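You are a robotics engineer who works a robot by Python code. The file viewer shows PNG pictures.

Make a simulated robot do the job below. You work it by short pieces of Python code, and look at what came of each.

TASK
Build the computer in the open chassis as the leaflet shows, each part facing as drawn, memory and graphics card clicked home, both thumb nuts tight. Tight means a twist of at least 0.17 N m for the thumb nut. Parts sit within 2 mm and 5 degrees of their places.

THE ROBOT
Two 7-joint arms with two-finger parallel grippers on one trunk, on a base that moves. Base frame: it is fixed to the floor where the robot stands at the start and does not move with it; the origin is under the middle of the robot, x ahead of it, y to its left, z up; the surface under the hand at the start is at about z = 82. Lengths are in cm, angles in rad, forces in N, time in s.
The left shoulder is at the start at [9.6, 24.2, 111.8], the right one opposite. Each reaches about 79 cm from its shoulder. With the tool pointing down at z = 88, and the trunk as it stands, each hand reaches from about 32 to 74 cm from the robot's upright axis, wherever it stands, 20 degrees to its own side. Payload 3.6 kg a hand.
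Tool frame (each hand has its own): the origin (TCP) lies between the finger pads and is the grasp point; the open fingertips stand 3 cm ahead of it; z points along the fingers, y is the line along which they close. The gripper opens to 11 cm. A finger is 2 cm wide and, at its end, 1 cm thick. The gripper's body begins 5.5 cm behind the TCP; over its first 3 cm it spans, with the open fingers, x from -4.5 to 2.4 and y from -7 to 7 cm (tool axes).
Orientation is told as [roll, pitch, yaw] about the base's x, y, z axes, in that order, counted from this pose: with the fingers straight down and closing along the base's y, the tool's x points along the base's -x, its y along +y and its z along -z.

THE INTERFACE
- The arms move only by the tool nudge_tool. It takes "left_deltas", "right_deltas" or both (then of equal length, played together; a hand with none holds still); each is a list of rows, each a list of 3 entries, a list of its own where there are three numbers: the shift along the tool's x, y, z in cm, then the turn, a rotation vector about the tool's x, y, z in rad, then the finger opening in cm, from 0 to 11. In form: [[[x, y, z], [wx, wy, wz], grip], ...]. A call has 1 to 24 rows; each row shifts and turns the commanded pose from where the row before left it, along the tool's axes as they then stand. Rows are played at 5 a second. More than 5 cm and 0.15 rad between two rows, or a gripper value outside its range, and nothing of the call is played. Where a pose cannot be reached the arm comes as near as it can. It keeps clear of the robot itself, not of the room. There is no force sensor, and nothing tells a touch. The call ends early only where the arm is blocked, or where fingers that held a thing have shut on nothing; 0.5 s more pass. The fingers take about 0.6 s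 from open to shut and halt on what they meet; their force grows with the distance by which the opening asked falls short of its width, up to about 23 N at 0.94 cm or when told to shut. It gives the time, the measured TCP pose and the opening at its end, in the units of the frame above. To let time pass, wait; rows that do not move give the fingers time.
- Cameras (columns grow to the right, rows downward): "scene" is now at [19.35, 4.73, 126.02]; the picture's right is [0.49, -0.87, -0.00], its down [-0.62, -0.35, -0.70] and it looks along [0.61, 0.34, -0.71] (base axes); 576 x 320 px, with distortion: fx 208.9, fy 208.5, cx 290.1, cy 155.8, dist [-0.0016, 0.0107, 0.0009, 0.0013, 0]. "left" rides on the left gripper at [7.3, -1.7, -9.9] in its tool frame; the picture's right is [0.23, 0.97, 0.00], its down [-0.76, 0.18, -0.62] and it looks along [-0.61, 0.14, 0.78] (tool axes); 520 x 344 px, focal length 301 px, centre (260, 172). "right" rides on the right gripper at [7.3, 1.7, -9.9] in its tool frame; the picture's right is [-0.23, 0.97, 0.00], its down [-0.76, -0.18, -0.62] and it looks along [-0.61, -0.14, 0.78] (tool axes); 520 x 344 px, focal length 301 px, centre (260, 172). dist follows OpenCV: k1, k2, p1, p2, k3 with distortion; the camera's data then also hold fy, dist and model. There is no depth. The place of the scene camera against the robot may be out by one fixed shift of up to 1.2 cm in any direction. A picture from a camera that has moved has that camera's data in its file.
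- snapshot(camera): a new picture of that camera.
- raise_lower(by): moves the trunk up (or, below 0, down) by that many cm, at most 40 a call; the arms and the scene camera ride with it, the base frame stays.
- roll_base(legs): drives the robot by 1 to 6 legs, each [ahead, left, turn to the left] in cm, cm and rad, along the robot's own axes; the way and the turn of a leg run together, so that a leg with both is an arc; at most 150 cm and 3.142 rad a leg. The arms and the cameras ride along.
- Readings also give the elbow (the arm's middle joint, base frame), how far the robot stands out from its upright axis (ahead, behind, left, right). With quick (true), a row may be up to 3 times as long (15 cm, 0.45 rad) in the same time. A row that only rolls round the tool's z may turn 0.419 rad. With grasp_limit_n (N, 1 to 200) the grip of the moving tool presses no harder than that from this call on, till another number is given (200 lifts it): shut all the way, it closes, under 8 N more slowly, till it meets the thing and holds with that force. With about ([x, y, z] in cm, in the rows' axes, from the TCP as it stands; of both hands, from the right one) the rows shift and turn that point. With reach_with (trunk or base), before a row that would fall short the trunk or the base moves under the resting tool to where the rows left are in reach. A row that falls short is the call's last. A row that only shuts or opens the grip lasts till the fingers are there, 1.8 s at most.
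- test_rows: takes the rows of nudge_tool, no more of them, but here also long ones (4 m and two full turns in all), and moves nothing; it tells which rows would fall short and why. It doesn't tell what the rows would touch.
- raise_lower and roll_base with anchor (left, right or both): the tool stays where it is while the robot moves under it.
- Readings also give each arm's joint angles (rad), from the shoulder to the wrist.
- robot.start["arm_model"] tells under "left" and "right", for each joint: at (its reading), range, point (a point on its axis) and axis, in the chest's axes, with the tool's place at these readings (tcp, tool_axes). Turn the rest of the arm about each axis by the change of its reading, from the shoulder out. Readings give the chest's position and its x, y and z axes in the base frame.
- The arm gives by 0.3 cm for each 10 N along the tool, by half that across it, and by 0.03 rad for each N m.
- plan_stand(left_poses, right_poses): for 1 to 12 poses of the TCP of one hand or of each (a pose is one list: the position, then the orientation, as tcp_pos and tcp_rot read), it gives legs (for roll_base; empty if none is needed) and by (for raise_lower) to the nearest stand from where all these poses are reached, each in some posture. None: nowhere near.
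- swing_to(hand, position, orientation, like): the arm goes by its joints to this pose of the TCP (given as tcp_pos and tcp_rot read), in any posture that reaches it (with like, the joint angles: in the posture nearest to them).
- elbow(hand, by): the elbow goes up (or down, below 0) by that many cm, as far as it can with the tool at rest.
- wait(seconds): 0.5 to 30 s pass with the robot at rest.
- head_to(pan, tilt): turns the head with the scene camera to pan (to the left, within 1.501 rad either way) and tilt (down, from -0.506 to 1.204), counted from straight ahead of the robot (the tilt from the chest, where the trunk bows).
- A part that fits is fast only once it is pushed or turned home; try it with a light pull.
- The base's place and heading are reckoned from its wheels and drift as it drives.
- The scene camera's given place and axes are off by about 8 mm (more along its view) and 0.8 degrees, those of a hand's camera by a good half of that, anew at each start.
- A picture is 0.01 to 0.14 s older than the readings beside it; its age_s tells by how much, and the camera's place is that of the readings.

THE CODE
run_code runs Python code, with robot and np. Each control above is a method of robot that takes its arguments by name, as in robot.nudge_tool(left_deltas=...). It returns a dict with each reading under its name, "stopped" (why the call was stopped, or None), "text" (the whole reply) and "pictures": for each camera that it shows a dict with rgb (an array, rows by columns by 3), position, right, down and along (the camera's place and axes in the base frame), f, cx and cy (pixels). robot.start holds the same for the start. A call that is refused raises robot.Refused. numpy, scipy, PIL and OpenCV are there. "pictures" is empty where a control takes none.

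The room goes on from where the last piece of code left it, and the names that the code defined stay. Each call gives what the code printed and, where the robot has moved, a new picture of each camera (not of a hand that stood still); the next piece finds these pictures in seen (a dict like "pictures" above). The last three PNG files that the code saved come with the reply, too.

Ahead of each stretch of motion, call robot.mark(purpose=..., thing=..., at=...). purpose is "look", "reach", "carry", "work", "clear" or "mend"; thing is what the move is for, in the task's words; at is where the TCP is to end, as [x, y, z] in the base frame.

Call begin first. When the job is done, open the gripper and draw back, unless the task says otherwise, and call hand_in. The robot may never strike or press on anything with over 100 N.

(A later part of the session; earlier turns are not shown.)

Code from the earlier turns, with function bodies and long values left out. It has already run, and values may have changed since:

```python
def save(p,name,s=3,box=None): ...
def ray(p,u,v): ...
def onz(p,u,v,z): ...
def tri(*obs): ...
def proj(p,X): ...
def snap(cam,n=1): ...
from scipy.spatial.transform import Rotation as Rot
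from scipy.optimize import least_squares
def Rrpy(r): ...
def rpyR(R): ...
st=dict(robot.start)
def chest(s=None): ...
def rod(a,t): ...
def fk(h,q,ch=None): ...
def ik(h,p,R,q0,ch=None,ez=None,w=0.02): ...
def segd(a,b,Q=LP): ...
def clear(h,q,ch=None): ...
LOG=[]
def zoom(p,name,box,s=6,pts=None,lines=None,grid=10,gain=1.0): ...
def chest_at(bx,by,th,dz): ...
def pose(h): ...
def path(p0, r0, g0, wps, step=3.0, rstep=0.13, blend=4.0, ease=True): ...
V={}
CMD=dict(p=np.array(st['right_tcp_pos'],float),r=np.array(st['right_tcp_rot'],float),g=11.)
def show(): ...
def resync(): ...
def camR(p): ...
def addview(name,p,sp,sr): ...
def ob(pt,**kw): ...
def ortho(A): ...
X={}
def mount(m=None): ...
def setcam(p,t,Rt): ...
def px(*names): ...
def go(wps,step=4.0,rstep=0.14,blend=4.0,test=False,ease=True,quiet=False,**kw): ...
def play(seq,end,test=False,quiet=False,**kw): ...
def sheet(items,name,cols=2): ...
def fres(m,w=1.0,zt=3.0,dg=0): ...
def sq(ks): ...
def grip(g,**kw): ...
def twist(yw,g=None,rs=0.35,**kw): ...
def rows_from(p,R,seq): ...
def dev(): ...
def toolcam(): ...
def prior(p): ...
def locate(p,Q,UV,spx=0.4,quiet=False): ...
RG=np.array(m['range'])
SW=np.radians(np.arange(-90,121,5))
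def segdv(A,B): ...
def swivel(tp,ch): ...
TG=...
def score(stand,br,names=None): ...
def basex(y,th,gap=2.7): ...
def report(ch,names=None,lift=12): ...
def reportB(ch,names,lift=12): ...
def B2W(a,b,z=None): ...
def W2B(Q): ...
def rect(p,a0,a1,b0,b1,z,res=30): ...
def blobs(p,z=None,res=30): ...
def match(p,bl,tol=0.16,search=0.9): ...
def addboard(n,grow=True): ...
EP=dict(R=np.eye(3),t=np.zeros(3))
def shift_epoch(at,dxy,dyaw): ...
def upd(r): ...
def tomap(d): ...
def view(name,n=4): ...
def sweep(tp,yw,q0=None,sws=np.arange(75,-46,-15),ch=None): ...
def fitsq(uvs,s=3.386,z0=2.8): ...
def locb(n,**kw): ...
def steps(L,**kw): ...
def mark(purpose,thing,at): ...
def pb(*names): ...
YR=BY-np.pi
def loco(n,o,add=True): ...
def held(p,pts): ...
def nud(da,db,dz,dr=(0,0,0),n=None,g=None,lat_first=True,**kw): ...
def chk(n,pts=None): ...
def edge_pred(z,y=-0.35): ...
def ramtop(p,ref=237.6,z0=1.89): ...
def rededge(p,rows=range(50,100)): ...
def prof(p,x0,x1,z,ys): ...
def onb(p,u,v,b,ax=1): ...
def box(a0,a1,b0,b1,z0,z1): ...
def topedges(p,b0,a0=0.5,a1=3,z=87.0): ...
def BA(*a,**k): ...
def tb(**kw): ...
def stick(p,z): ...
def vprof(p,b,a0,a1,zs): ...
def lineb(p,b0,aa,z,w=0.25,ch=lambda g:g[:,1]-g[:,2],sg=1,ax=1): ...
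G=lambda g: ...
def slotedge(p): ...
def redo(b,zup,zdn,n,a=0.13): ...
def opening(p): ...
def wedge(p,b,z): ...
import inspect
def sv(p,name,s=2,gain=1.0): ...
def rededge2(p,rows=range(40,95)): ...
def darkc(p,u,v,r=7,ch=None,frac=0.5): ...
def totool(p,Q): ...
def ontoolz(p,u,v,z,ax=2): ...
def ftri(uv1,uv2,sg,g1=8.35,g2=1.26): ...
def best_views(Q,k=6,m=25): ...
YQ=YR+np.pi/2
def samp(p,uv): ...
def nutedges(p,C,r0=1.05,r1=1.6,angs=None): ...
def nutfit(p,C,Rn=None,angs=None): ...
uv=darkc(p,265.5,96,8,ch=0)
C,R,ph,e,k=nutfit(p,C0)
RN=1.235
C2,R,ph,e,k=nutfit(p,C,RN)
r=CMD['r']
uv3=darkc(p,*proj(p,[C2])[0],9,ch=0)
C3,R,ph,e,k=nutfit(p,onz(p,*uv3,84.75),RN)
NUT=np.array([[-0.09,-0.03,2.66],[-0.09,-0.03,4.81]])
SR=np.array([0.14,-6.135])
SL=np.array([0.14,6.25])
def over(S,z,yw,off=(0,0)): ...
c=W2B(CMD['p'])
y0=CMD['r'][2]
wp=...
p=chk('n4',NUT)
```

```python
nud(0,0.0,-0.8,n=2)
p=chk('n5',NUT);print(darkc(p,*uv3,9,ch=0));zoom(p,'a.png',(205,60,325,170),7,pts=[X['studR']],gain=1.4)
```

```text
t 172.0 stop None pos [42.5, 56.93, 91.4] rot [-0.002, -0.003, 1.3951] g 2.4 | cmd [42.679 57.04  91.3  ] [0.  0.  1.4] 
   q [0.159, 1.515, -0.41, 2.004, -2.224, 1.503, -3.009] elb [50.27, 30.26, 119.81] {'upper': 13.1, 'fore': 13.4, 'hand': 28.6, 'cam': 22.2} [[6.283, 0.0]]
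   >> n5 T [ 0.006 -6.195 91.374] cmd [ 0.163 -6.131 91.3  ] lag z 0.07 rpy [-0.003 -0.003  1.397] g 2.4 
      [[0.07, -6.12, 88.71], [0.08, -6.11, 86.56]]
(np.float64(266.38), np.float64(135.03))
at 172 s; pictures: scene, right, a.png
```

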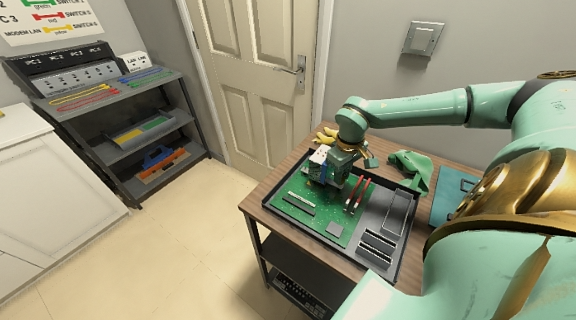

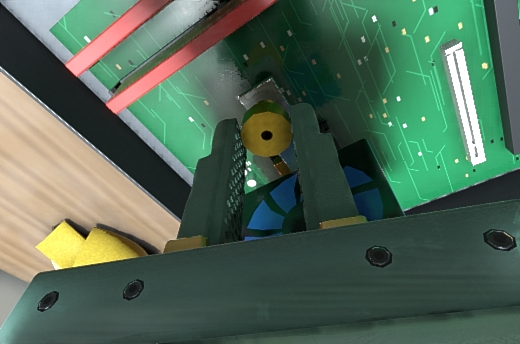

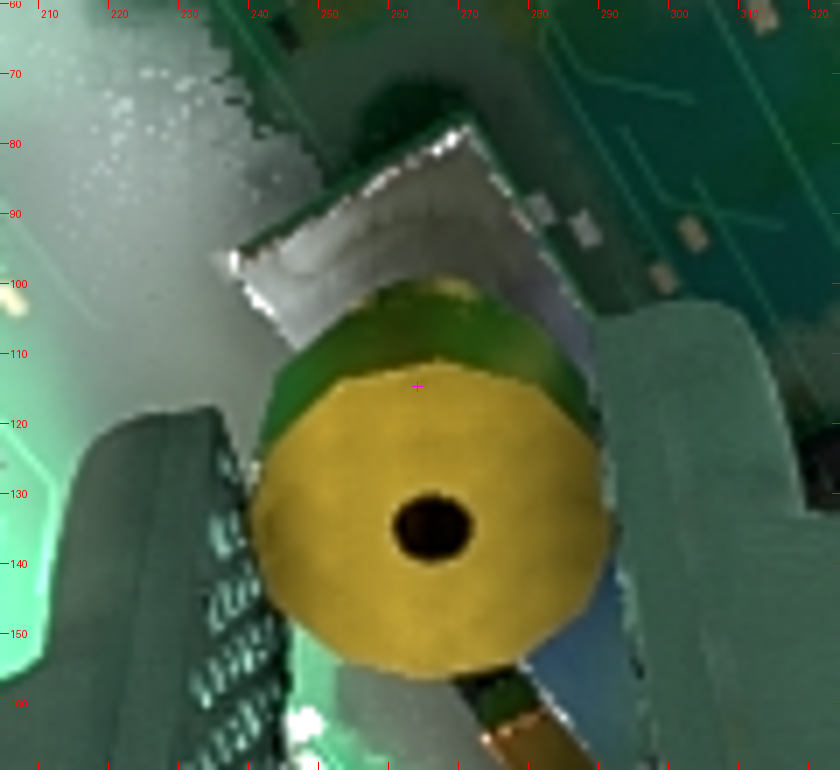

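```python
nud(0.1,-0.02,-0.3,n=1)
p=chk('n6',NUT);print(darkc(p,*uv3,9,ch=0))
```

```text
t 172.7 stop None pos [42.59, 56.97, 90.85] rot [0.0, 0.0, 1.3951] g 2.4 | cmd [42.781 57.036 91.   ] [0.  0.  1.4] 
   q [0.159, 1.503, -0.415, 1.993, -2.232, 1.503, -3.016] elb [50.56, 30.78, 119.06] {'upper': 12.8, 'fore': 13.1, 'hand': 28.6, 'cam': 22.3} [[6.283, 0.0]]
   >> n6 T [ 0.088 -6.197 90.902] cmd [ 0.263 -6.151 91.   ] lag z -0.10 rpy [-0.001  0.     1.397] g 2.4 
      [[0.15, -6.12, 88.24], [0.15, -6.12, 86.09]]
(np.float64(266.38), np.float64(134.99))
at 173 s; pictures: scene, right
```

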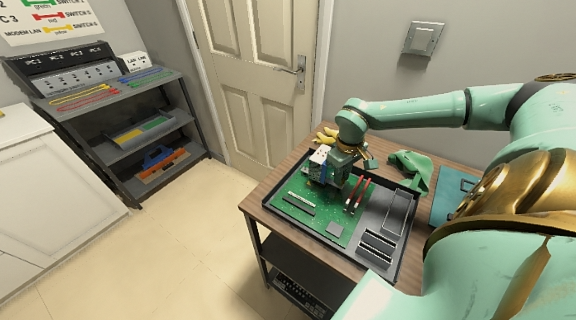

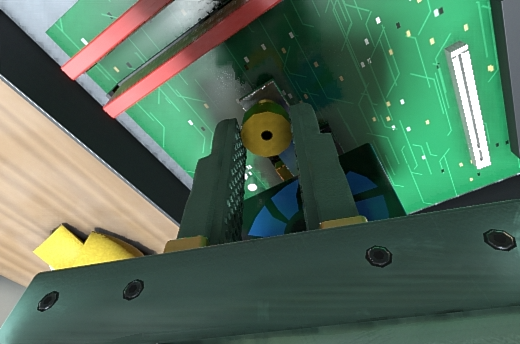

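```python
nud(0.02,-0.01,-0.5,n=1)
p=chk('n7',NUT);print(darkc(p,*uv3,9,ch=0))
```

```text
t 173.1 stop None pos [42.56, 56.99, 90.41] rot [0.002, 0.0, 1.3951] g 2.4 | cmd [42.802 57.029 90.5  ] [0.  0.  1.4] 
   q [0.161, 1.489, -0.419, 1.984, -2.243, 1.504, -3.019] elb [50.18, 30.72, 118.77] {'upper': 12.4, 'fore': 12.7, 'hand': 28.7, 'cam': 22.4} [[6.283, 0.0]]
   >> n7 T [ 0.098 -6.152 90.477] cmd [ 0.283 -6.161 90.5  ] lag z -0.02 rpy [0.001 0.001 1.397] g 2.4 
      [[0.15, -6.08, 87.82], [0.15, -6.08, 85.67]]
(np.float64(266.39), np.float64(135.07))
at 173 s; pictures: scene, right
```

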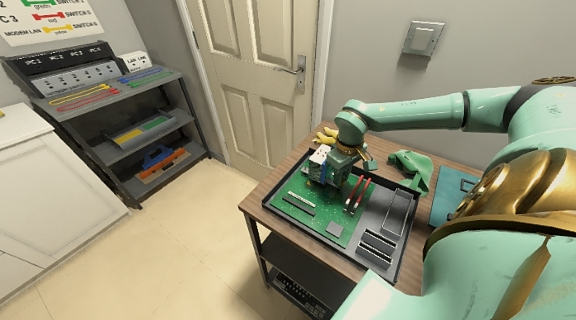

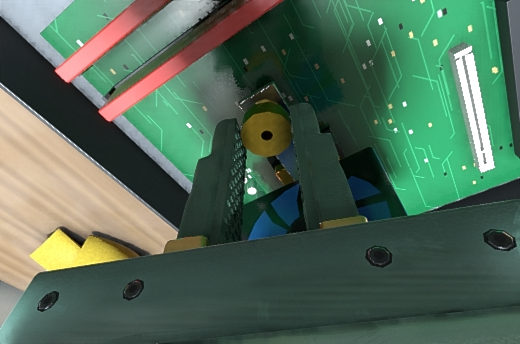

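```python
mark('work','thumb nut',over(SR,90.2,-4.2))
nud(0.0,-0.03,-0.27,n=1)
p=chk('n8',NUT);print(darkc(p,*uv3,9,ch=0))
```

```text
t 173.6 stop None pos [42.56, 56.97, 90.41] rot [0.0, -0.005, 1.3961] g 2.4 | cmd [42.807 57.    90.23 ] [0.  0.  1.4] 
   q [0.152, 1.497, -0.419, 1.986, -2.234, 1.485, -3.011] elb [50.24, 30.32, 119.05] {'upper': 12.7, 'fore': 13.0, 'hand': 28.7, 'cam': 22.3} [[6.283, 0.0]]
   >> n8 T [ 0.091 -6.168 90.477] cmd [ 0.283 -6.191 90.23 ] lag z 0.25 rpy [ 0.    -0.004  1.397] g 2.4 
      [[0.15, -6.08, 87.82], [0.15, -6.07, 85.67]]
(np.float64(266.41), np.float64(135.1))
at 174 s; pictures: scene
```

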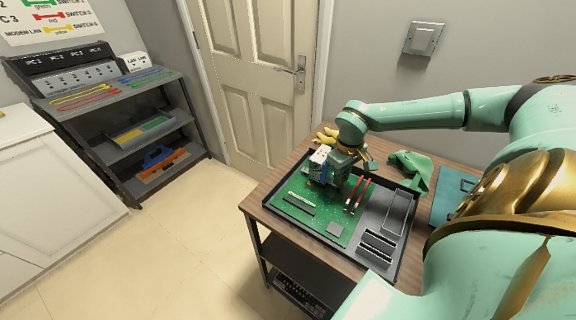

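```python
def screw(dyaw,rs=0.32,ab=None,g=None,**kw):
    ab=np.array([NUT[0][0],NUT[0][1],0]) if ab is None else np.array(ab,float);g=CMD['g'] if g is None else g
    n=int(np.ceil(abs(dyaw)/rs-1e-9));rows=[[[0,0,0],[0,0,float(-dyaw/n)],float(g)]]*n
    t=robot.test_rows(right_deltas=rows)['text']
    if 'every row is in reach' not in t: raise RuntimeError('not moved: '+t)
    r=upd(robot.nudge_tool(right_deltas=rows,about=[float(x) for x in ab],**kw))
    if r['stopped'] or 'out of reach' in r['text'] or 'blocked' in r['text']:
        print(r['stopped'],r['text']);resync();raise RuntimeError('stopped')
    R0=Rrpy(CMD['r']);r1=CMD['r']+[0,0,dyaw];CMD.update(p=CMD['p']+R0@ab-Rrpy(r1)@ab,r=r1,g=g);show();return r
def nchk(n):
    p=chk(n,NUT);uv=darkc(p,*uv3,9,ch=0);C=p['T']+p['RT']@ontoolz(p,*uv,NUT[0][2])
    C,R,ph,e,k=nutfit(p,C);print('   hole px',np.round(uv,2),'phase in hand (deg)',round(np.degrees((ph-rpyR(p['RT'])[2]+np.pi/12)%(np.pi/6)-np.pi/12),1),'R',round(R,3),round(e,3),k);return p
screw(-1.85)
p=nchk('n9');sv(p,'a.png')
```

```text
t 175.2 stop None pos [42.58, 56.94, 90.38] rot [0.002, 0.001, -0.4509] g 2.4 | cmd [42.784 57.15  90.23 ] [ 0.    0.   -0.45] 
   q [0.155, 1.492, -0.415, 1.984, -2.238, 1.497, -1.171] elb [50.15, 30.73, 118.72] {'upper': 12.5, 'fore': 12.8, 'hand': 28.7, 'cam': 34.2} [[4.538, -1.745]]
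   >> n9 T [ 0.121 -6.136 90.475] cmd [ 0.283 -6.039 90.23 ] lag z 0.24 rpy [ 0.     0.001 -0.45 ] g 2.4 
      [[0.18, -6.21, 87.81], [0.17, -6.21, 85.66]]
   hole px [266.24 135.12] phase in hand (deg) 0.5 R 1.236 0.007 60
at 175 s; pictures: scene, right, a.png
```

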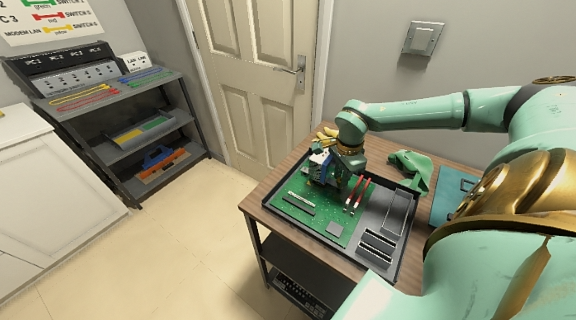

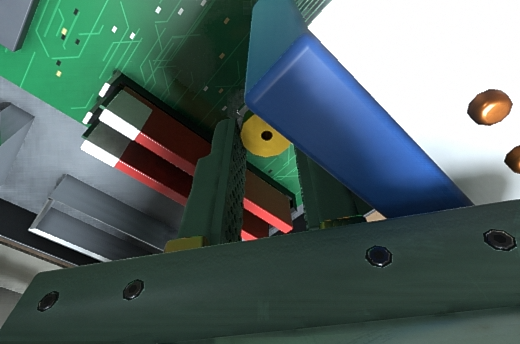

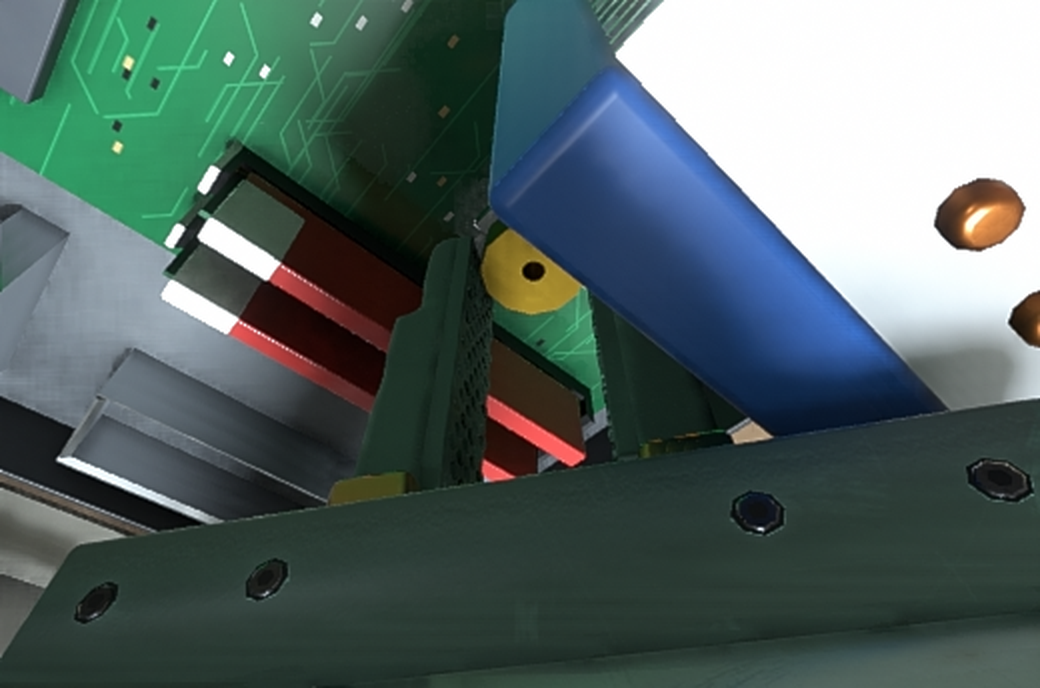

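```python
screw(-2.3)
p=nchk('n10');sv(p,'a.png')
```

```text
t 177.3 stop None pos [42.61, 57.01, 90.35] rot [-0.002, -0.002, -2.7479] g 2.4 | cmd [42.947 57.09  90.23 ] [ 0.    0.   -2.75] 
   q [-0.087, 1.358, -0.079, 1.983, -2.386, 1.674, 1.014] elb [49.53, 29.26, 115.32] {'upper': 9.1, 'fore': 9.3, 'hand': 28.7, 'cam': 30.9} [[2.269, -4.014]]
   >> n10 T [ 0.141 -6.166 90.413] cmd [ 0.435 -6.123 90.23 ] lag z 0.18 rpy [-0.003 -0.002 -2.749] g 2.4 
      [[0.04, -6.15, 87.75], [0.04, -6.15, 85.6]]
   hole px [266.31 135.34] phase in hand (deg) -0.1 R 1.231 0.007 89
at 177 s; pictures: scene, right, a.png
```

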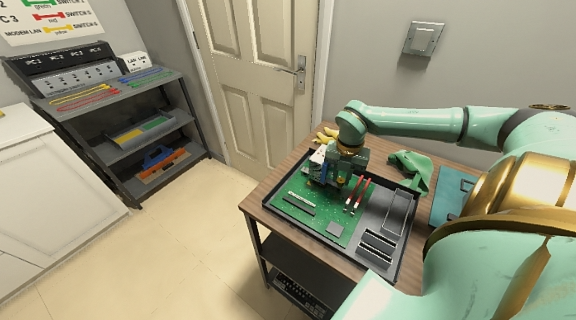

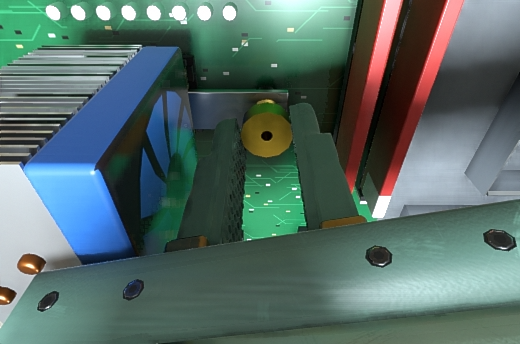

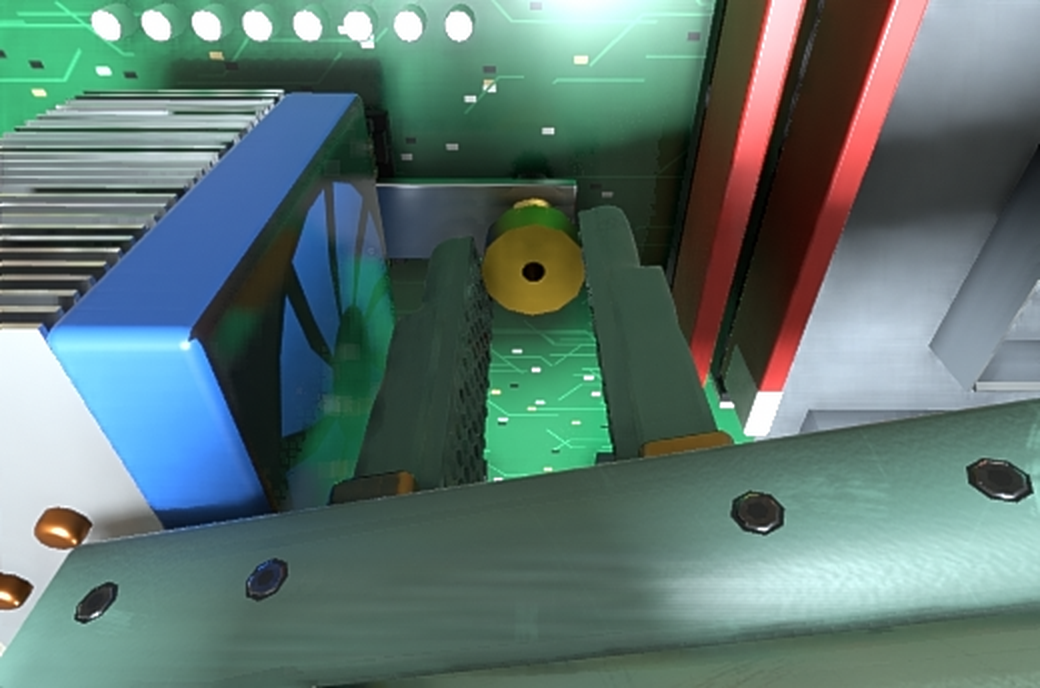

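```python
print(st['text'])
t=robot.test_rows(right_deltas=[[[0,0,0],[0,0,0.3],0.0]]*5);print({k:v for k,v in t.items() if k!='pictures'})
sweep(CMD['p'],CMD['r'][2],sws=[100,90,80,70,60,50,40,30,20,10])
for n in V:
    if 'q' in V[n] or 'elbow' in V[n]:print(n);break
print(V['n10'].keys())
```

```text
time: 0.0
left_tcp_pos: [38.66, 30.55, 108.67]
left_tcp_rot: [0.0, -0.001, 0.002]
left_gripper_width: 10.99
left_joint angles: [2.32, 1.203, -1.609, 2.152, 2.861, -2.335, 1.871]
left_elbow: [21.45, 52.19, 118.84]
right_tcp_pos: [41.01, -4.39, 113.44]
right_tcp_rot: [0.0, 0.0, -0.002]
right_gripper_width: 11.0
right_joint angles: [2.414, 0.36, -1.625, 1.777, -1.611, 1.979, -2.377]
right_elbow: [33.92, -32.59, 129.36]
trunk travel left (down, up): [-23.5, 52.8]
robot x, y, heading: [-0.06, 0.04, -0.001]
stands out: [46.9, 27.5, 58.8, 37.9]
chest position: [7.56, 0.01, 112.22]
chest axes: [[0.9773, 0.0, -0.212], [0.0, 1.0, -0.0001], [0.212, 0.0001, 0.9773]]
head pan, tilt: [0.506, 0.791]
{'stopped': None, 'text': 'every row is in reach', 'every row is in reach': ''}
  100 [-0.09  1.22  0.02  1.97 -2.55  1.86  0.87] OK [ 48.  29. 111.] [5.2, 5.4, 28.8, 31.1]
  90 [-0.06  1.36 -0.11  1.97 -2.38  1.67  1.01] OK [ 50.  30. 115.] [9.1, 9.3, 28.8, 31.1]
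  80 [ 0.23  1.49 -0.5   1.97 -2.23  1.48  1.13] OK [ 50.  31. 119.] [12.7, 13.0, 28.8, 31.1]
  70 [-0.85  1.65  0.47  1.97 -2.09  1.29  1.22] OK [ 50.  33. 123.] [16.1, 16.5, 28.8, 31.1]
  60 [-0.58  1.79  0.11  1.97 -1.95  1.11  1.3 ] OK [ 50.  35. 126.] [19.2, 19.8, 28.8, 31.1]
  50 [-0.56  1.93 -0.02  1.97 -1.81  0.93  1.37] OK [ 49.  37. 129.] [22.0, 22.7, 28.8, 31.1]
  40 [-0.58  2.07 -0.1   1.97 -1.66  0.76  1.4 ] OK [ 48.  40. 132.] [24.3, 24.9, 28.8, 31.1]
  30 [-0.62  2.21 -0.18  1.97 -1.48  0.58  1.4 ] OK [ 46.  43. 134.] [26.3, 26.6, 28.8, 31.1]
  20 [-0.67  2.34 -0.25  1.97 -1.24  0.42  1.33] OK [ 43.  45. 136.] [27.8, 27.8, 28.8, 31.1]
  10 [-0.72  2.48 -0.32  1.97 -0.83  0.27  1.07] OK [ 41.  48. 137.] [29.0, 28.5, 28.8, 31.1]
v0
dict_keys(['position', 'right', 'down', 'along', 'f', 'cx', 'cy', 'age_s', 'rgb', 'tcp', 'rot', 'grip', 'q', 'raw', 'sig', 'cmd', 'T', 'RT'])
at 177 s; pictures: scene
```

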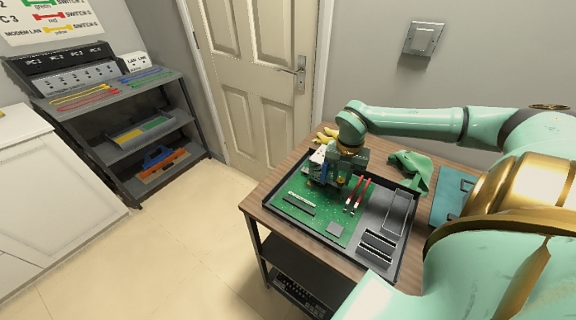

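```python
def iksw(tp,yw,sw,q0,ch=None):
    q=np.array(q0,float);R=Rrpy([0,0,yw] if np.isscalar(yw) else yw);tp=np.array(tp,float);sw=np.radians(sw)
    sh=fk('right',q,ch)[2][1];w=tp-19*R[:,2];a=(w-sh)/np.linalg.norm(w-sh);up=np.array([0,0,1.])-a[2]*a;up/=np.linalg.norm(up);rt=np.cross(a,up)
    nrm=np.cross(a,np.cos(sw)*up+np.sin(sw)*rt);qq=q.copy()
    def f(x):
        p,B,pts=fk('right',x,ch);return np.r_[p-tp,20*Rot.from_matrix(B@R.T).as_rotvec(),(pts[3]-sh)@nrm,0.01*(x-qq)]
    return least_squares(f,q).x
qn=np.array(st['right_joint angles'])
for z in(95,100,103):
    qa=iksw(B2W(0.3,-7,z),-2.75,88,qn);qb=iksw(B2W(0.3,-7,z),1.3,32,[-0.6,2.22,-0.19,1.98,-1.46,0.59,-2.7])
    print(z,qa.round(2),qb.round(2))
    for s in np.linspace(0,1,9):
        q=qa+(qb-qa)*s;P_,R_,pts=fk('right',q);print('   ',W2B(P_).round(1),np.degrees(np.arccos(-R_[2,2])).round(1),[float(v) for v in clear('right',q).values()])
print([ (l['time'],l['right_joint angles'],l['right_elbow']) for l in LOG[-14:]])
```

```text
95 [-0.46  1.44  0.36  2.05 -2.29  1.72  1.01] [-0.38  2.24 -0.31  2.05 -1.41  0.67 -2.75]
code152:13: RuntimeWarning: invalid value encountered in arccos
  q=qa+(qb-qa)*s;P_,R_,pts=fk('right',q);print('   ',W2B(P_).round(1),np.degrees(np.arccos(-R_[2,2])).round(1),[float(v) for v in clear('right',q).values()])
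    [ 0.3 -7.  95. ] nan [12.1, 12.4, 27.9, 29.5]
    [-0.7 -6.3 94.6] 0.8 [14.4, 14.8, 28.6, 33.6]
    [-1.6 -5.9 94.3] 1.9 [16.6, 17.2, 29.1, 36.1]
    [-2.2 -5.8 94. ] 2.8 [18.8, 19.6, 29.3, 36.7]
    [-2.5 -6.  93.8] 3.6 [20.8, 21.8, 29.2, 35.4]
    [-2.4 -6.2 93.7] 3.8 [22.7, 23.8, 29.0, 32.6]
    [-2.  -6.5 93.9] 3.4 [24.5, 25.3, 28.7, 28.9]
    [-1.  -6.8 94.3] 2.2 [26.0, 26.5, 28.3, 25.1]
    [ 0.3 -7.  95. ] nan [27.4, 27.3, 27.9, 21.9]
100 [-1.11  1.49  1.12  2.09 -2.21  1.8   0.97] [-0.21  2.32 -0.38  2.09 -1.26  0.75 -2.91]
    [  0.3  -7.  100. ] nan [14.6, 15.2, 27.9, 29.6]
    [-3.1 -4.8 98.6] 3.7 [15.7, 16.5, 30.0, 34.9]
    [-5.8 -3.6 97.6] 6.6 [17.4, 18.5, 31.2, 38.5]
    [-7.6 -3.2 96.9] 8.5 [19.6, 21.1, 31.6, 39.7]
    [-8.2 -3.3 96.5] 9.4 [21.8, 23.8, 31.5, 38.5]
    [-7.7 -3.8 96.5] 9.2 [23.9, 26.4, 31.0, 35.6]
    [-6.  -4.6 97. ] 7.7 [25.8, 28.4, 30.2, 31.4]
    [-3.3 -5.6 98.1] 4.7 [27.4, 29.4, 29.4, 26.8]
    [  0.3  -7.  100. ] nan [28.7, 29.5, 27.9, 22.2]
103 [ 1.45  1.65 -1.37  2.1  -2.16  1.86  0.95] [-0.12  2.37 -0.4   2.1  -1.18  0.81 -3.  ]
    [  0.3  -7.  103. ] nan [16.0, 16.8, 27.9, 30.0]
    [  1.   -9.3 102. ] 3.0 [17.2, 17.8, 25.7, 30.9]
    [  1.8 -11.3 101.8] 4.4 [19.2, 19.3, 23.8, 31.1]
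    [  2.5 -12.7 102.1] 4.6 [21.5, 21.1, 22.6, 30.5]
    [  3.1 -13.2 102.9] 3.9 [23.8, 23.0, 22.1, 29.3]
    [  3.4 -12.9 103.7] 2.6 [25.8, 25.0, 22.5, 27.6]
    [  3.2 -11.6 104.3] 1.3 [27.3, 27.1, 23.7, 25.7]
    [  2.2  -9.5 104.1] 0.5 [28.5, 29.2, 25.6, 23.9]
    [  0.3  -7.  103. ] nan [29.3, 31.0, 27.9, 22.8]
[(158.5, [-0.522, 2.318, -0.061, 1.88, -1.246, 0.813, 1.407], [43.32, 43.88, 137.7]), (159.2, [-0.557, 2.318, -0.049, 1.873, -1.251, 0.791, 1.426], [43.48, 44.02, 137.17]), (159.9, [-0.586, 2.318, -0.04, 1.862, -1.255, 0.771, 1.436], [43.19, 44.89, 136.8]), (160.8, [-0.578, 2.314, -0.049, 1.871, -1.258, 0.77, 1.436], [43.47, 44.32, 136.83]), (164.3, [0.593, 2.164, -1.655, 1.95, -1.288, 0.515, -0.88], [46.08, 21.33, 135.58]), (165.5, [0.555, 2.044, -1.682, 1.881, -1.295, 0.424, -0.723], [47.77, 22.96, 132.91]), (166.1, [0.557, 2.044, -1.688, 1.881, -1.293, 0.421, -0.724], [47.77, 22.96, 132.91]), (171.2, [0.162, 1.532, -0.405, 2.009, -2.204, 1.503, -3.012], [50.28, 30.87, 120.42]), (172.0, [0.159, 1.515, -0.41, 2.004, -2.224, 1.503, -3.009], [50.38, 30.66, 119.81]), (172.7, [0.159, 1.503, -0.415, 1.993, -2.232, 1.503, -3.016], [50.66, 31.18, 119.06]), (173.1, [0.161, 1.489, -0.419, 1.984, -2.243, 1.504, -3.019], [50.28, 31.12, 118.77]), (173.6, [0.152, 1.497, -0.419, 1.986, -2.234, 1.485, -3.011], [50.34, 30.72, 119.05]), (175.2, [0.155, 1.492, -0.415, 1.984, -2.238, 1.497, -1.171], [50.25, 31.13, 118.72]), (177.3, [-0.087, 1.358, -0.079, 1.983, -2.386, 1.674, 1.014], [49.64, 29.65, 115.32])]
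at 177 s; pictures: none, as the robot has not moved
```

```python
mark('clear','thumb nut',B2W(0.4,-9,95))
r=CMD['r'].copy()
steps([(B2W(0.33,-6.13,90.42),r,2.95),(B2W(0.33,-6.13,90.45),r,2.95),(B2W(0.33,-6.15,91.0),r,2.95),(B2W(0.33,-6.3,92.0),r,2.95),(B2W(0.36,-7.4,93.6),r,3.2),(B2W(0.4,-8.6,94.7),r,3.3),(B2W(0.4,-9,95),r,3.3)])
p=chk('n11',NUT);sv(p,'a.png')
C,R,ph,e,k=nutfit(p,B2W(*SR,87.75),RN);print(W2B(C),ph,e,k)
qa=np.array(st['right_joint angles'])
for sw in(45,35,25):
    qb=iksw(B2W(0.3,-8,94.5),1.25,sw,[-0.6,2.22,-0.19,1.98,-1.46,0.59,-2.7]);print(sw,qb.round(2))
    for s in np.linspace(0,1,7):
        q=qa+(qb-qa)*s;P_,R_,pts=fk('right',q);print('   ',W2B(P_).round(1),np.degrees(np.arccos(min(1,-R_[2,2]))).round(1),[float(v) for v in clear('right',q).values()])
```

```text
t 179.1 stop None pos [43.23, 54.19, 94.93] rot [0.001, 0.004, -2.7499] g 3.3 | cmd [43.362 54.243 95.   ] [ 0.    0.   -2.75] 
   q [-0.541, 1.302, 0.518, 2.112, -2.435, 1.88, 0.888] elb [49.36, 25.5, 115.47] {'upper': 8.9, 'fore': 8.9, 'hand': 25.6, 'cam': 27.4} [[2.443, -4.014]]
   >> n11 T [ 0.326 -9.187 94.933] cmd [ 0.4 -9.  95. ] lag z -0.07 rpy [ 0.     0.004 -2.749] g 3.3 
      [[0.24, -9.18, 92.27], [0.25, -9.17, 90.12]]
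[ 0.01  -6.115 87.695] 0.4069555622003352 0.004381099564454861 90
45 [-0.24  2.05 -0.31  2.08 -1.67  0.89 -2.68]
    [ 0.3 -9.3 94.9] 0.0 [8.9, 8.9, 25.6, 27.4]
    [-1.2 -7.5 94.4] 0.0 [11.5, 11.6, 27.3, 33.2]
    [-2.3 -6.5 93.9] 1.2 [14.2, 14.6, 28.3, 35.8]
    [-2.8 -6.3 93.6] 1.9 [17.0, 17.6, 28.6, 34.9]
    [-2.6 -6.5 93.4] 2.2 [19.7, 20.5, 28.5, 31.1]
    [-1.5 -7.2 93.7] 1.6 [22.3, 22.9, 27.8, 26.0]
    [ 0.3 -8.  94.5] 0.0 [24.5, 24.4, 26.9, 21.1]
35 [-0.33  2.19 -0.33  2.08 -1.5   0.71 -2.67]
    [ 0.3 -9.3 94.9] 0.0 [8.9, 8.9, 25.6, 27.4]
    [-1.5 -7.4 94.3] 0.6 [12.0, 12.2, 27.4, 33.4]
    [-2.9 -6.5 93.6] 2.2 [15.2, 15.7, 28.4, 35.9]
    [-3.5 -6.4 93.2] 3.5 [18.4, 19.2, 28.6, 34.8]
    [-3.3 -6.8 93. ] 3.9 [21.5, 22.3, 28.4, 30.9]
    [-2.  -7.4 93.4] 2.9 [24.2, 24.6, 27.8, 25.8]
    [ 0.3 -8.  94.5] 0.0 [26.5, 26.0, 26.9, 21.1]
25 [-0.41  2.32 -0.37  2.08 -1.29  0.54 -2.73]
    [ 0.3 -9.3 94.9] 0.0 [8.9, 8.9, 25.6, 27.4]
    [-1.9 -7.4 94.1] 1.7 [12.5, 12.7, 27.5, 33.5]
    [-3.7 -6.7 93.3] 4.2 [16.2, 16.7, 28.4, 35.9]
    [-4.6 -6.8 92.7] 6.3 [19.8, 20.6, 28.4, 34.5]
    [-4.3 -7.3 92.6] 6.9 [23.0, 23.8, 28.0, 30.5]
    [-2.7 -7.8 93.1] 5.0 [25.8, 25.9, 27.5, 25.5]
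    [ 0.3 -8.  94.5] 0.0 [28.0, 27.0, 26.9, 21.1]
at 179 s; pictures: scene, right, a.png
```

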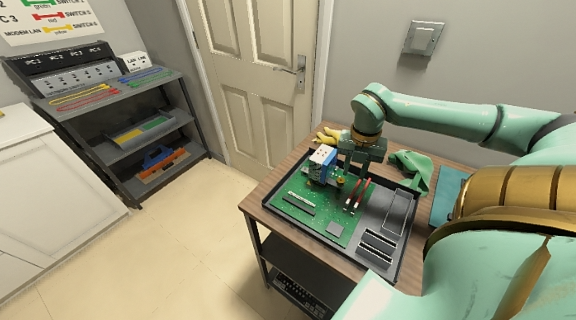

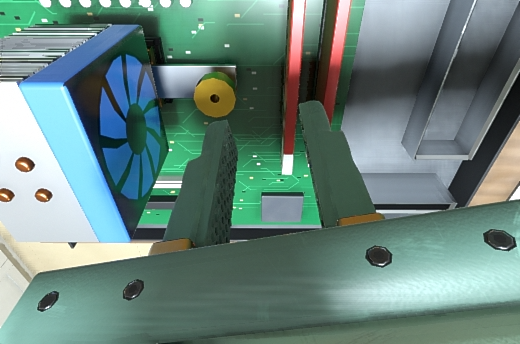

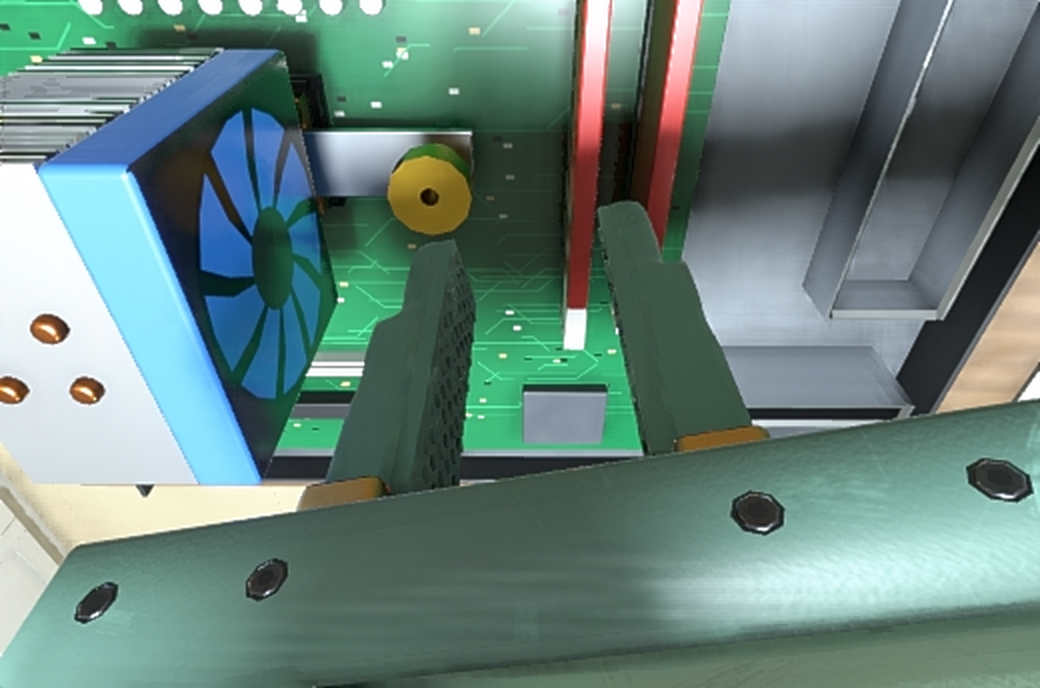

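```python
for tp in((1,-11,95.5),(2,-11.5,96),(0,-11,94),(-1,-11,96)):
    qb=iksw(B2W(*tp),1.25,35,[-0.6,2.22,-0.19,1.98,-1.46,0.59,-2.7]);print(tp,qb.round(2))
    print('   ',[W2B(fk('right',qa+(qb-qa)*s)[0]).round(1).tolist() for s in np.linspace(0,1,7)])
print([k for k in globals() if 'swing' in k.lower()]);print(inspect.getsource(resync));print(EP)
```

```text
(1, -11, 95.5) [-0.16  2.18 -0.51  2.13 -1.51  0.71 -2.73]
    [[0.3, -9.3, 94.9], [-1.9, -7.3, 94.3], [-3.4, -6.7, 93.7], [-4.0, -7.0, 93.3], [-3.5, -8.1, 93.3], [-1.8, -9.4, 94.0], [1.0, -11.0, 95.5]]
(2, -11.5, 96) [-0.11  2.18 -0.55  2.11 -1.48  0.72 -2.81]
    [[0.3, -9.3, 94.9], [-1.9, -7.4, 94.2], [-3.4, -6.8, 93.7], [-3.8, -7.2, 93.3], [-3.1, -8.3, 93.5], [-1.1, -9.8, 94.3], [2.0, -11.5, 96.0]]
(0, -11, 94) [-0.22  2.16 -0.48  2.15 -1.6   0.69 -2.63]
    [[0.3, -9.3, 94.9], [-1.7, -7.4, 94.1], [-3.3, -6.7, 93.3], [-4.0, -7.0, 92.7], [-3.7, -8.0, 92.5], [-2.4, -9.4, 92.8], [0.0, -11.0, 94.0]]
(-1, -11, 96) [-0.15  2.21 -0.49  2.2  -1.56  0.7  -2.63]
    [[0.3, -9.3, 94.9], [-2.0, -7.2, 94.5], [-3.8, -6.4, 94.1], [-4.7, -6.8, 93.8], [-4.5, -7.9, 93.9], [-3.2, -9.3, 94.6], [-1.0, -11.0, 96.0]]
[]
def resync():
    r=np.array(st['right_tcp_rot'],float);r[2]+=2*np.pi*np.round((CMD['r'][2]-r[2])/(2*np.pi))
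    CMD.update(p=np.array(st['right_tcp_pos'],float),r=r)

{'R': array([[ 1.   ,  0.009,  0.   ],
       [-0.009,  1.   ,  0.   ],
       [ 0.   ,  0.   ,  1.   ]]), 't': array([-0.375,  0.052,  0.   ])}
at 179 s; pictures: none, as the robot has not moved
```

```python
def handpts(g):
    P_=[]
    for sg in(1,-1):
        for z in np.linspace(-5.4,3.25,8):
            for x in(-1.2,1.2):
                for y in(g/2,g/2+1.5):P_.append([x,sg*y,z])
    for x in np.linspace(-4.5,2.4,4):
        for y in np.linspace(-7,7,8):P_.append([x,y,-5.4])
    return np.array(P_)
def boxd(Q,b):
    lo=np.array(b[0::2]);hi=np.array(b[1::2]);return np.linalg.norm(np.maximum(np.maximum(lo-Q,Q-hi),0),axis=1).min()
OBS=dict(cool=(-3.9,4.15,-2.75,2.95,84,95.4),ram=(-6.7,6.8,-13.5,-10.4,84,87.2),nut=(-1.2,1.4,-7.4,-4.9,85,87.9))
HP=handpts(3.3)
def pathclear(qa,qb):
    m=[]
    for s in np.linspace(0,1,13):
        P_,R_,pts=fk('right',qa+(qb-qa)*s);Q=W2B(P_+HP@R_.T);m.append([boxd(Q,b) for b in OBS.values()])
    return np.min(m,0)
res=[]
for a_ in(-3,0,4,8):
    for b_ in(-14,-11,-8):
        for z_ in(94,98,102):
            for sw in(35,50):
                qb=iksw(B2W(a_,b_,z_),1.1,sw,[-0.4,2.22,-0.3,1.98,-1.46,0.59,-2.6]);c_=pathclear(qa,qb);res.append((round(c_.min(),2),a_,b_,z_,sw,qb.round(2).tolist()))
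for r_ in sorted(res)[::-1][:14]:print(r_)
```

```text
(np.float64(2.1), 8, -14, 102, 35, [0.12, 2.26, -0.74, 1.97, -1.21, 0.89, -3.13])
(np.float64(1.83), 4, -14, 98, 35, [0.06, 2.21, -0.72, 2.1, -1.39, 0.76, -2.84])
(np.float64(1.71), 4, -14, 102, 35, [0.14, 2.3, -0.72, 2.12, -1.28, 0.84, -2.96])
(np.float64(1.67), 8, -14, 98, 35, [0.04, 2.17, -0.72, 1.95, -1.29, 0.81, -3.03])
(np.float64(1.65), 8, -11, 98, 35, [-0.09, 2.17, -0.57, 1.9, -1.26, 0.83, -3.01])
(np.float64(1.61), 8, -11, 102, 35, [0.0, 2.25, -0.6, 1.91, -1.19, 0.91, -3.1])
(np.float64(1.49), 0, -14, 98, 35, [0.05, 2.24, -0.69, 2.24, -1.51, 0.72, -2.62])
(np.float64(1.42), -3, -14, 94, 35, [-0.11, 2.16, -0.6, 2.31, -1.8, 0.67, -2.29])
(np.float64(1.41), 4, -14, 94, 50, [0.29, 1.96, -0.84, 2.07, -1.76, 0.98, -2.74])
(np.float64(1.38), 0, -14, 94, 50, [0.25, 1.97, -0.8, 2.21, -1.86, 0.96, -2.55])
(np.float64(1.34), 0, -14, 102, 35, [0.15, 2.34, -0.69, 2.26, -1.35, 0.79, -2.78])
(np.float64(1.33), 8, -14, 98, 50, [0.33, 2.02, -0.82, 1.95, -1.58, 1.06, -2.99])
(np.float64(1.32), -3, -14, 94, 50, [0.2, 1.97, -0.75, 2.31, -1.94, 0.96, -2.4])
(np.float64(1.26), 4, -11, 98, 35, [-0.07, 2.21, -0.56, 2.05, -1.35, 0.78, -2.82])
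at 179 s; pictures: none, as the robot has not moved
```

```python
print({k:(np.round(v[0],1).tolist(),v[1:]) for k,v in TG.items()})
print(st['chest position'],st['chest axes'],st['trunk travel left (down, up)'],st['robot x, y, heading']);print(fk('right',qa)[2].round(1) if hasattr(fk('right',qa)[2],'round') else np.round(fk('right',qa)[2],1))
print(robot.start['arm_model']['right'])
```

```text
{'ram1': (61.5, [9.5, 88]), 'ram2': (61, [14, 88]), 'cool': (72, [27.5, 92]), 'nutA': (56, [31.3, 86.7]), 'nutB': (64.5, [20.7, 86.7]), 'd1': (58.3, [-3.7, 92]), 'd2': (63, [-3, 92]), 'gpu': (76.5, [9.3, 91]), 'psu': (59.3, [25, 90.5]), 'sock': (41.6, [63.1, 87.3]), 'stud': (40.6, [69.3, 90]), 'slot': (44, [51, 89]), 'bay': (32, [39, 92]), 'pb': (48, [39, 91]), 'gs': (31, [60, 93])}
[-5.05, 30.57, 122.49] [[0.08348898786740873, 0.9897979232676111, -0.1151], [-0.9964932211953945, 0.08404843907905943, 0.0], [0.009718651348685346, 0.11471825406604955, 0.9934]] [-34.0, 42.4] [-5.36, 26.2, 1.495]
[[ 12.4  31.  122.3]
 [ 19.2  30.4 122.3]
 [ 28.1  28.2 120.3]
 [ 49.4  25.7 115.3]
 [ 49.3  35.3 114.3]
 [ 43.3  53.9 113.9]
 [ 43.3  54.  108.4]]
{'at': [2.41362, 0.35901, -1.62473, 1.77605, -1.61042, 1.97868, -2.37661], 'range': [[-1.15192, 2.96706], [-0.40143, 2.56563], [-2.56563, 2.56563], [0.03491, 2.51327], [-2.86234, 2.86234], [-2.86234, 2.86234], [-3.00197, 3.00197]], 'point': [[1.93, -17.38, 0.01], [1.93, -24.19, 0.01], [7.76, -27.47, 6.56], [22.16, -32.42, 22.49], [25.39, -23.77, 25.35], [28.15, -4.45, 26.9], [29.32, -4.45, 21.52]], 'axis': [[0.0, -1.0, -0.0001], [0.7469, 0.0001, -0.6649], [0.6226, -0.3513, 0.6992], [-0.7332, 0.0504, 0.6781], [0.1409, 0.9869, 0.079], [-0.48, 0.6247, -0.6159], [0.212, 0.0, -0.9773]], 'slides': [False, False, False, False, False, False, False], 'tcp':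 [32.18, -4.45, 8.33], 'tool_axes': [[-0.9773, -0.0001, -0.212], [-0.0001, 1.0, 0.0], [0.212, 0.0, -0.9773]]}
at 179 s; pictures: none, as the robot has not moved
```

```python
for dz in(10.5,20,28):
    for th in(1.495,1.2):
        print('dz',dz,'th',th);reportB(chest_at(-5.4,26.2,th,dz),['stud','nutB','psu','pb','bay','d1','d2','gpu','gs'])
```

```text
dz 10.5 th 1.495
stud  |......####..... 1.59 |.......#####... 1.69
nutB  |##########97420 1.42 |##############8 1.57
psu   |###########864. 1.77 |############### 1.86
pb    |..#######987541 2.20 |.......#######8 2.30
bay   out out
d1    |......88....... 1.17 |....##......... 1.25
d2    |.......##98.... 0.92 |....#####...... 1.02
gpu   out out
gs    |.......#####... 2.17 |........#####.. 2.23
dz 10.5 th 1.2
stud  |............... 1.23 |............... 1.34
nutB  |.##########8530 1.49 |##############7 1.63
psu   |.###########752 1.80 |....##########9 1.89
pb    |.....####9886.. 2.10 |.......#######7 2.20
bay   |............... 2.55 out
d1    |99999998876654. 1.46 |############..# 1.53
d2    |##########87643 1.24 |############### 1.33
gpu   |............... 0.36 |############### 0.64
gs    |............... 1.89 |.........###... 1.95
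dz 20 th 1.495
stud  |............... 1.24 |.......##...... 1.49
nutB  |...#.......9753 1.18 |############### 1.48
psu   |.###########964 1.58 |############### 1.81
pb    |...#######98... 1.97 |...############ 2.19
bay   |......####..... 2.40 out
d1    |........8...... 1.07 |.....##........ 1.31
d2    |##.......#998.. 0.78 |.....#####..... 1.08
gpu   out out
gs    |............... 1.89 |.......####.... 2.08
dz 20 th 1.2
stud  |............... 0.71 |............... 1.06
nutB  |............... 1.18 |.############## 1.48
psu   |....######..... 1.55 |..############# 1.77
pb    |......#........ 1.83 |.....#######... 2.04
bay   |............... 2.25 |............... 2.50
d1    |.99999998877654 1.30 |############### 1.52
d2    |..####.####9875 1.06 |############### 1.30
gpu   out |............... 0.36
gs    |............... 1.60 |............... 1.79
dz 28 th 1.495
stud  |............... 0.72 |............... 1.20
nutB  |.....##.......7 0.81 |..############# 1.31
psu   |..............7 1.33 |.############## 1.67
pb    |............... 1.69 |..############# 2.01
bay   |...........#... 2.10 |....#######.... 2.46
d1    |999.......8.... 0.85 |.......##...... 1.26
d2    |####.......##99 0.36 |.......#####... 1.02
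gpu   out out
gs    |............... 1.58 |............... 1.88
dz 28 th 1.2
stud  out |............... 0.57
nutB  |............... 0.69 |.......##...... 1.24
psu   |............... 1.23 |...########.... 1.58
pb    |............... 1.51 |.....####...... 1.83
bay   |............... 1.94 |............... 2.27
d1    |...9........765 1.05 |############### 1.41
d2    |....##.......88 0.73 |.############## 1.18
gpu   out out
gs    |............... 1.24 |............... 1.56
at 179 s; pictures: none, as the robot has not moved
```

```python
print(np.degrees(SW).round(0))
def rep2(ch,names,dzs=(0,)):
    idx=[i for i,s in enumerate(np.degrees(SW)) if -31<s<151][::2]
    for n in names:
        for dz in dzs:
            tp=np.array(TG[n],float)+[0,0,dz];o=swivel(tp,ch)
            if o is None:print(' ',n.ljust(5),'out');continue
            A=o[0]['A'][1]>0.03;B=o[0]['B'][1]>0.03
            print(' ',n.ljust(5),''.join('X' if A[i] and B[i] else 'A' if A[i] else 'B' if B[i] else '.' for i in idx),''.join('#' if o[1][i]>=10 else str(max(0,int(o[1][i]))) for i in idx),'q4 %.2f'%o[0]['A'][0][0,3],'maxq2A %.2f'%o[0]['A'][0][:,1].max())
    return np.degrees(SW[idx]).round(0)
TG['sR']=tuple(B2W(*SR,90.3));TG['sL']=tuple(B2W(*SL,90.3))
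for x_,y_,th,dz in((-5.4,26.2,1.495,10.5),(-5.4,26.2,1.495,20),(-5.4,26.2,1.495,26),(-5.4,26.2,1.2,16),(-5.4,26.2,1.2,22)):
    print(th,dz);s_=rep2(chest_at(x_,y_,th,dz),['sR','sL','nutB','psu','pb','bay','d1','d2','gs'])
print(s_)
```

```text
[-90. -85. -80. -75. -70. -65. -60. -55. -50. -45. -40. -35. -30. -25. -20. -15. -10.  -5.   0.   5.  10.  15.  20.  25.  30.  35.  40.  45.  50.
  55.  60.  65.  70.  75.  80.  85.  90.  95. 100. 105. 110. 115. 120.]
1.495 10.5
  sR    A...BBBBBBBAAAAA ###########96201 q4 1.99 maxq2A 1.54
  sL    .....BBBBAAAAAAA ##############99 q4 1.59 maxq2A 1.17
  nutB  XBBBBBBBBBBBXXXA #########9742024 q4 1.42 maxq2A 1.26
  psu   XXBBBBBBBBBBBAAA ##########864102 q4 1.77 maxq2A 1.04
  pb    AXXXBBBBBBBBBXXA ########98754101 q4 2.20 maxq2A 1.06
  bay   out
  d1    .....BB.......AA 9999988876554321 q4 1.17 maxq2A 1.45
  d2    ......BBBB....AA ########98765421 q4 0.92 maxq2A 1.40
  gs    ......BBBBXAAAAA #############755 q4 2.17 maxq2A 1.31
1.495 20
  sR    ........AAAAAAAA #############731 q4 1.70 maxq2A 1.32
  sL    ........AAAAAAAA ################ q4 1.25 maxq2A 0.96
  nutB  ..X.......XXXXXA ##########975320 q4 1.18 maxq2A 1.53
  psu   XXXBBBBBBBBBXXAA ###########96421 q4 1.58 maxq2A 1.33
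  pb    A.BBXXBBBBBAAAXA #########9875420 q4 1.97 maxq2A 1.39
  bay   .....BBBBAAAAAAA ##########87778# q4 2.40 maxq2A 1.53
  d1    .......B.....AAA 9999999887765443 q4 1.07 maxq2A 1.38
  d2    B.......BBBBAAAA #########9987654 q4 0.78 maxq2A 1.30
  gs    .........AAAAAAA ##############63 q4 1.89 maxq2A 1.14
1.495 26
  sR    .......AAAAAAAAA ##############76 q4 1.45 maxq2A 1.15
  sL    .......AAAAAAAAA ################ q4 0.90 maxq2A 0.77
  nutB  .AAXXAAAAAAAAXXX ###########97653 q4 0.93 maxq2A 1.40
  psu   ...XB.....AAXXAA ############8653 q4 1.40 maxq2A 1.52
  pb    .......AAAAAAAAA #########9876532 q4 1.77 maxq2A 1.56
  bay   ........AAAAAAAA ##########99889# q4 2.18 maxq2A 1.40
  d1    B...........AAAA 9999999888776554 q4 0.92 maxq2A 1.27
  d2    XXA......XXXXXXX ###########98877 q4 0.54 maxq2A 1.15
  gs    ........AAAAAAAA ##############97 q4 1.67 maxq2A 1.01
1.2 16
  sR    ........AAAAAAAA ############8520 q4 1.57 maxq2A 0.95
  sL    .......AAAAAAAAA ################ q4 0.99 maxq2A 0.53
  nutB  A.BBBBXBBAAAAAXX ##########975201 q4 1.33 maxq2A 1.50
  psu   AXXXXXBBBBBXXXXX ###########96410 q4 1.67 maxq2A 1.39
  pb    ....BBBBBBAAAAAA #########9876410 q4 1.96 maxq2A 1.50
  bay   ......BB..AAAAAA ##########875324 q4 2.39 maxq2A 1.33
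  d1    XBBBBBBBBBBBBXAA 9999999887654322 q4 1.38 maxq2A 1.31
  d2    XBBBBBBBBBBBXXXX #########9876432 q4 1.16 maxq2A 1.37
  gs    ........AAAAAAAA #############853 q4 1.74 maxq2A 0.77
1.2 22
  sR    ........AAAAAAAA #############864 q4 1.33 maxq2A 0.82
  sL    .......AAAAAAAAA ################ q4 0.49 maxq2A 0.29
  nutB  ......AAAAAAAAAA ###########87531 q4 1.09 maxq2A 1.43
  psu   .....BBBAAAAAAAA ############8632 q4 1.48 maxq2A 1.56
  pb    ........AAAAAAAA #########9876531 q4 1.76 maxq2A 1.34
  bay   .........AAAAAAA ##########987667 q4 2.18 maxq2A 1.21
  d1    XXBBB.BBBBBBXXAA 9999999887765443 q4 1.25 maxq2A 1.46
  d2    .AB......BBXXXXX ##########987654 q4 1.00 maxq2A 1.53
  gs    ........AAAAAAAA ##############86 q4 1.52 maxq2A 0.67
[-30. -20. -10.   0.  10.  20.  30.  40.  50.  60.  70.  80.  90. 100. 110. 120.]
at 179 s; pictures: none, as the robot has not moved
```

```python
def jac(q,ch=None):
    p0,R0,_=fk('right',q,ch);J=np.zeros((6,7))
    for i in range(7):
        d=q.copy();d[i]+=1e-5;p1,R1,_=fk('right',d,ch);J[:3,i]=(p1-p0)/1e-5/100;J[3:,i]=Rot.from_matrix(R1@R0.T).as_rotvec()/1e-5
    return p0,R0,J
def simik(q,seq,ch=None,Wt=np.ones(7),lam=0.01):
    q=np.array(q,float);out=[]
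    for P_,R_,g in seq:
        for it in range(12):
            p0,R0,J=jac(q,ch);e=np.r_[(P_-p0)/100,Rot.from_matrix(R_@R0.T).as_rotvec()]
            if np.linalg.norm(e)<2e-4:break
            w=Wt.copy()
            for _ in range(3):
                Jw=J*w;dq=w*(Jw.T@np.linalg.solve(Jw@Jw.T+lam**2*np.eye(6),e));bad=((q<=RG[:,0]+1e-6)&(dq<0))|((q>=RG[:,1]-1e-6)&(dq>0))
                if not bad.any():break
                w=w*~bad
            dq*=min(1,0.1/abs(dq).max());q=np.clip(q+dq,RG[:,0],RG[:,1])
        out.append(q.copy())
    return np.array(out)
def mkseq(p0,r0,wps,step=4.0,rstep=0.14,blend=4.0):
    wps=[(np.array(p,float),np.array([0,0,r],float) if np.isscalar(r) else np.array(r,float),g) for p,r,g in wps];return path(np.array(p0,float),np.array(r0,float),0,wps,step,rstep,blend,True)
for n0,n1,wps in(('n3','n4',wp),('n9','n10',[(V['n10']['cmd'][0],-2.75,0)]),('n10','n11',[(B2W(0.33,-6.3,92),-2.75,0),(B2W(0.4,-9,95),-2.75,0)]),
   ('c8','n1',[(B2W(0.26,0.12,101.2),YR,7.2),(B2W(3,-8,102),YR+0.3,6),(B2W(9.2,-31,96),YQ,4.2),(B2W(9.2,-33.7,91.2),YQ,4.2)]),
   ('c3','c4',[(B2W(16.97,-10.88,101.0),YR,0),(B2W(8,-4.5,101.8),YR,0),(B2W(0.25,0.1,101.0),YR,0),(B2W(0.25,0.1,98.6),YR,0)]),
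   ('x14','c1',[(B2W(0.12,-12.05,91.6),YR,1.25),(B2W(3,-11.8,97),YR,4),(B2W(11,-11.2,99.3),YR,8.5),(B2W(16.9,-11,98.2),YR,8.5)])):
    Q_=simik(V[n0]['q'],mkseq(*V[n0]['cmd'],wps,blend=2));print(n0,np.round(V[n0]['q'],2),'\n  sim',Q_[-1].round(2),'\n  got',np.round(V[n1]['q'],2))
```

```text
n3 [ 0.56  2.04 -1.69  1.88 -1.29  0.42 -0.72] 
  sim [ 0.52  1.55 -0.77  2.01 -2.18  1.48 -3.  ] 
  got [ 0.16  1.53 -0.4   2.01 -2.2   1.5  -3.01]
n9 [ 0.16  1.49 -0.42  1.98 -2.24  1.5  -1.17] 
  sim [-0.05  1.38 -0.13  1.97 -2.36  1.65  1.03] 
  got [-0.09  1.36 -0.08  1.98 -2.39  1.67  1.01]
n10 [-0.09  1.36 -0.08  1.98 -2.39  1.67  1.01] 
  sim [-0.53  1.32  0.51  2.1  -2.42  1.87  0.9 ] 
  got [-0.54  1.3   0.52  2.11 -2.44  1.88  0.89]
c8 [-0.58  2.31 -0.05  1.87 -1.26  0.77  1.44] 
  sim [ 0.6   2.16 -1.64  1.95 -1.3   0.54 -0.87] 
  got [ 0.59  2.16 -1.66  1.95 -1.29  0.52 -0.88]
c3 [-0.34  1.94 -0.35  1.46 -1.27  0.99  0.76] 
  sim [-0.49  2.32 -0.06  1.88 -1.25  0.85  1.39] 
  got [-0.49  2.32 -0.07  1.89 -1.24  0.84  1.39]
x14 [-0.42  2.18 -0.45  2.12 -1.68  0.5   1.78] 
  sim [-0.18  2.04 -0.47  1.51 -1.21  1.05  0.71] 
  got [-0.17  2.03 -0.49  1.52 -1.22  1.04  0.71]
at 179 s; pictures: none, as the robot has not moved
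```

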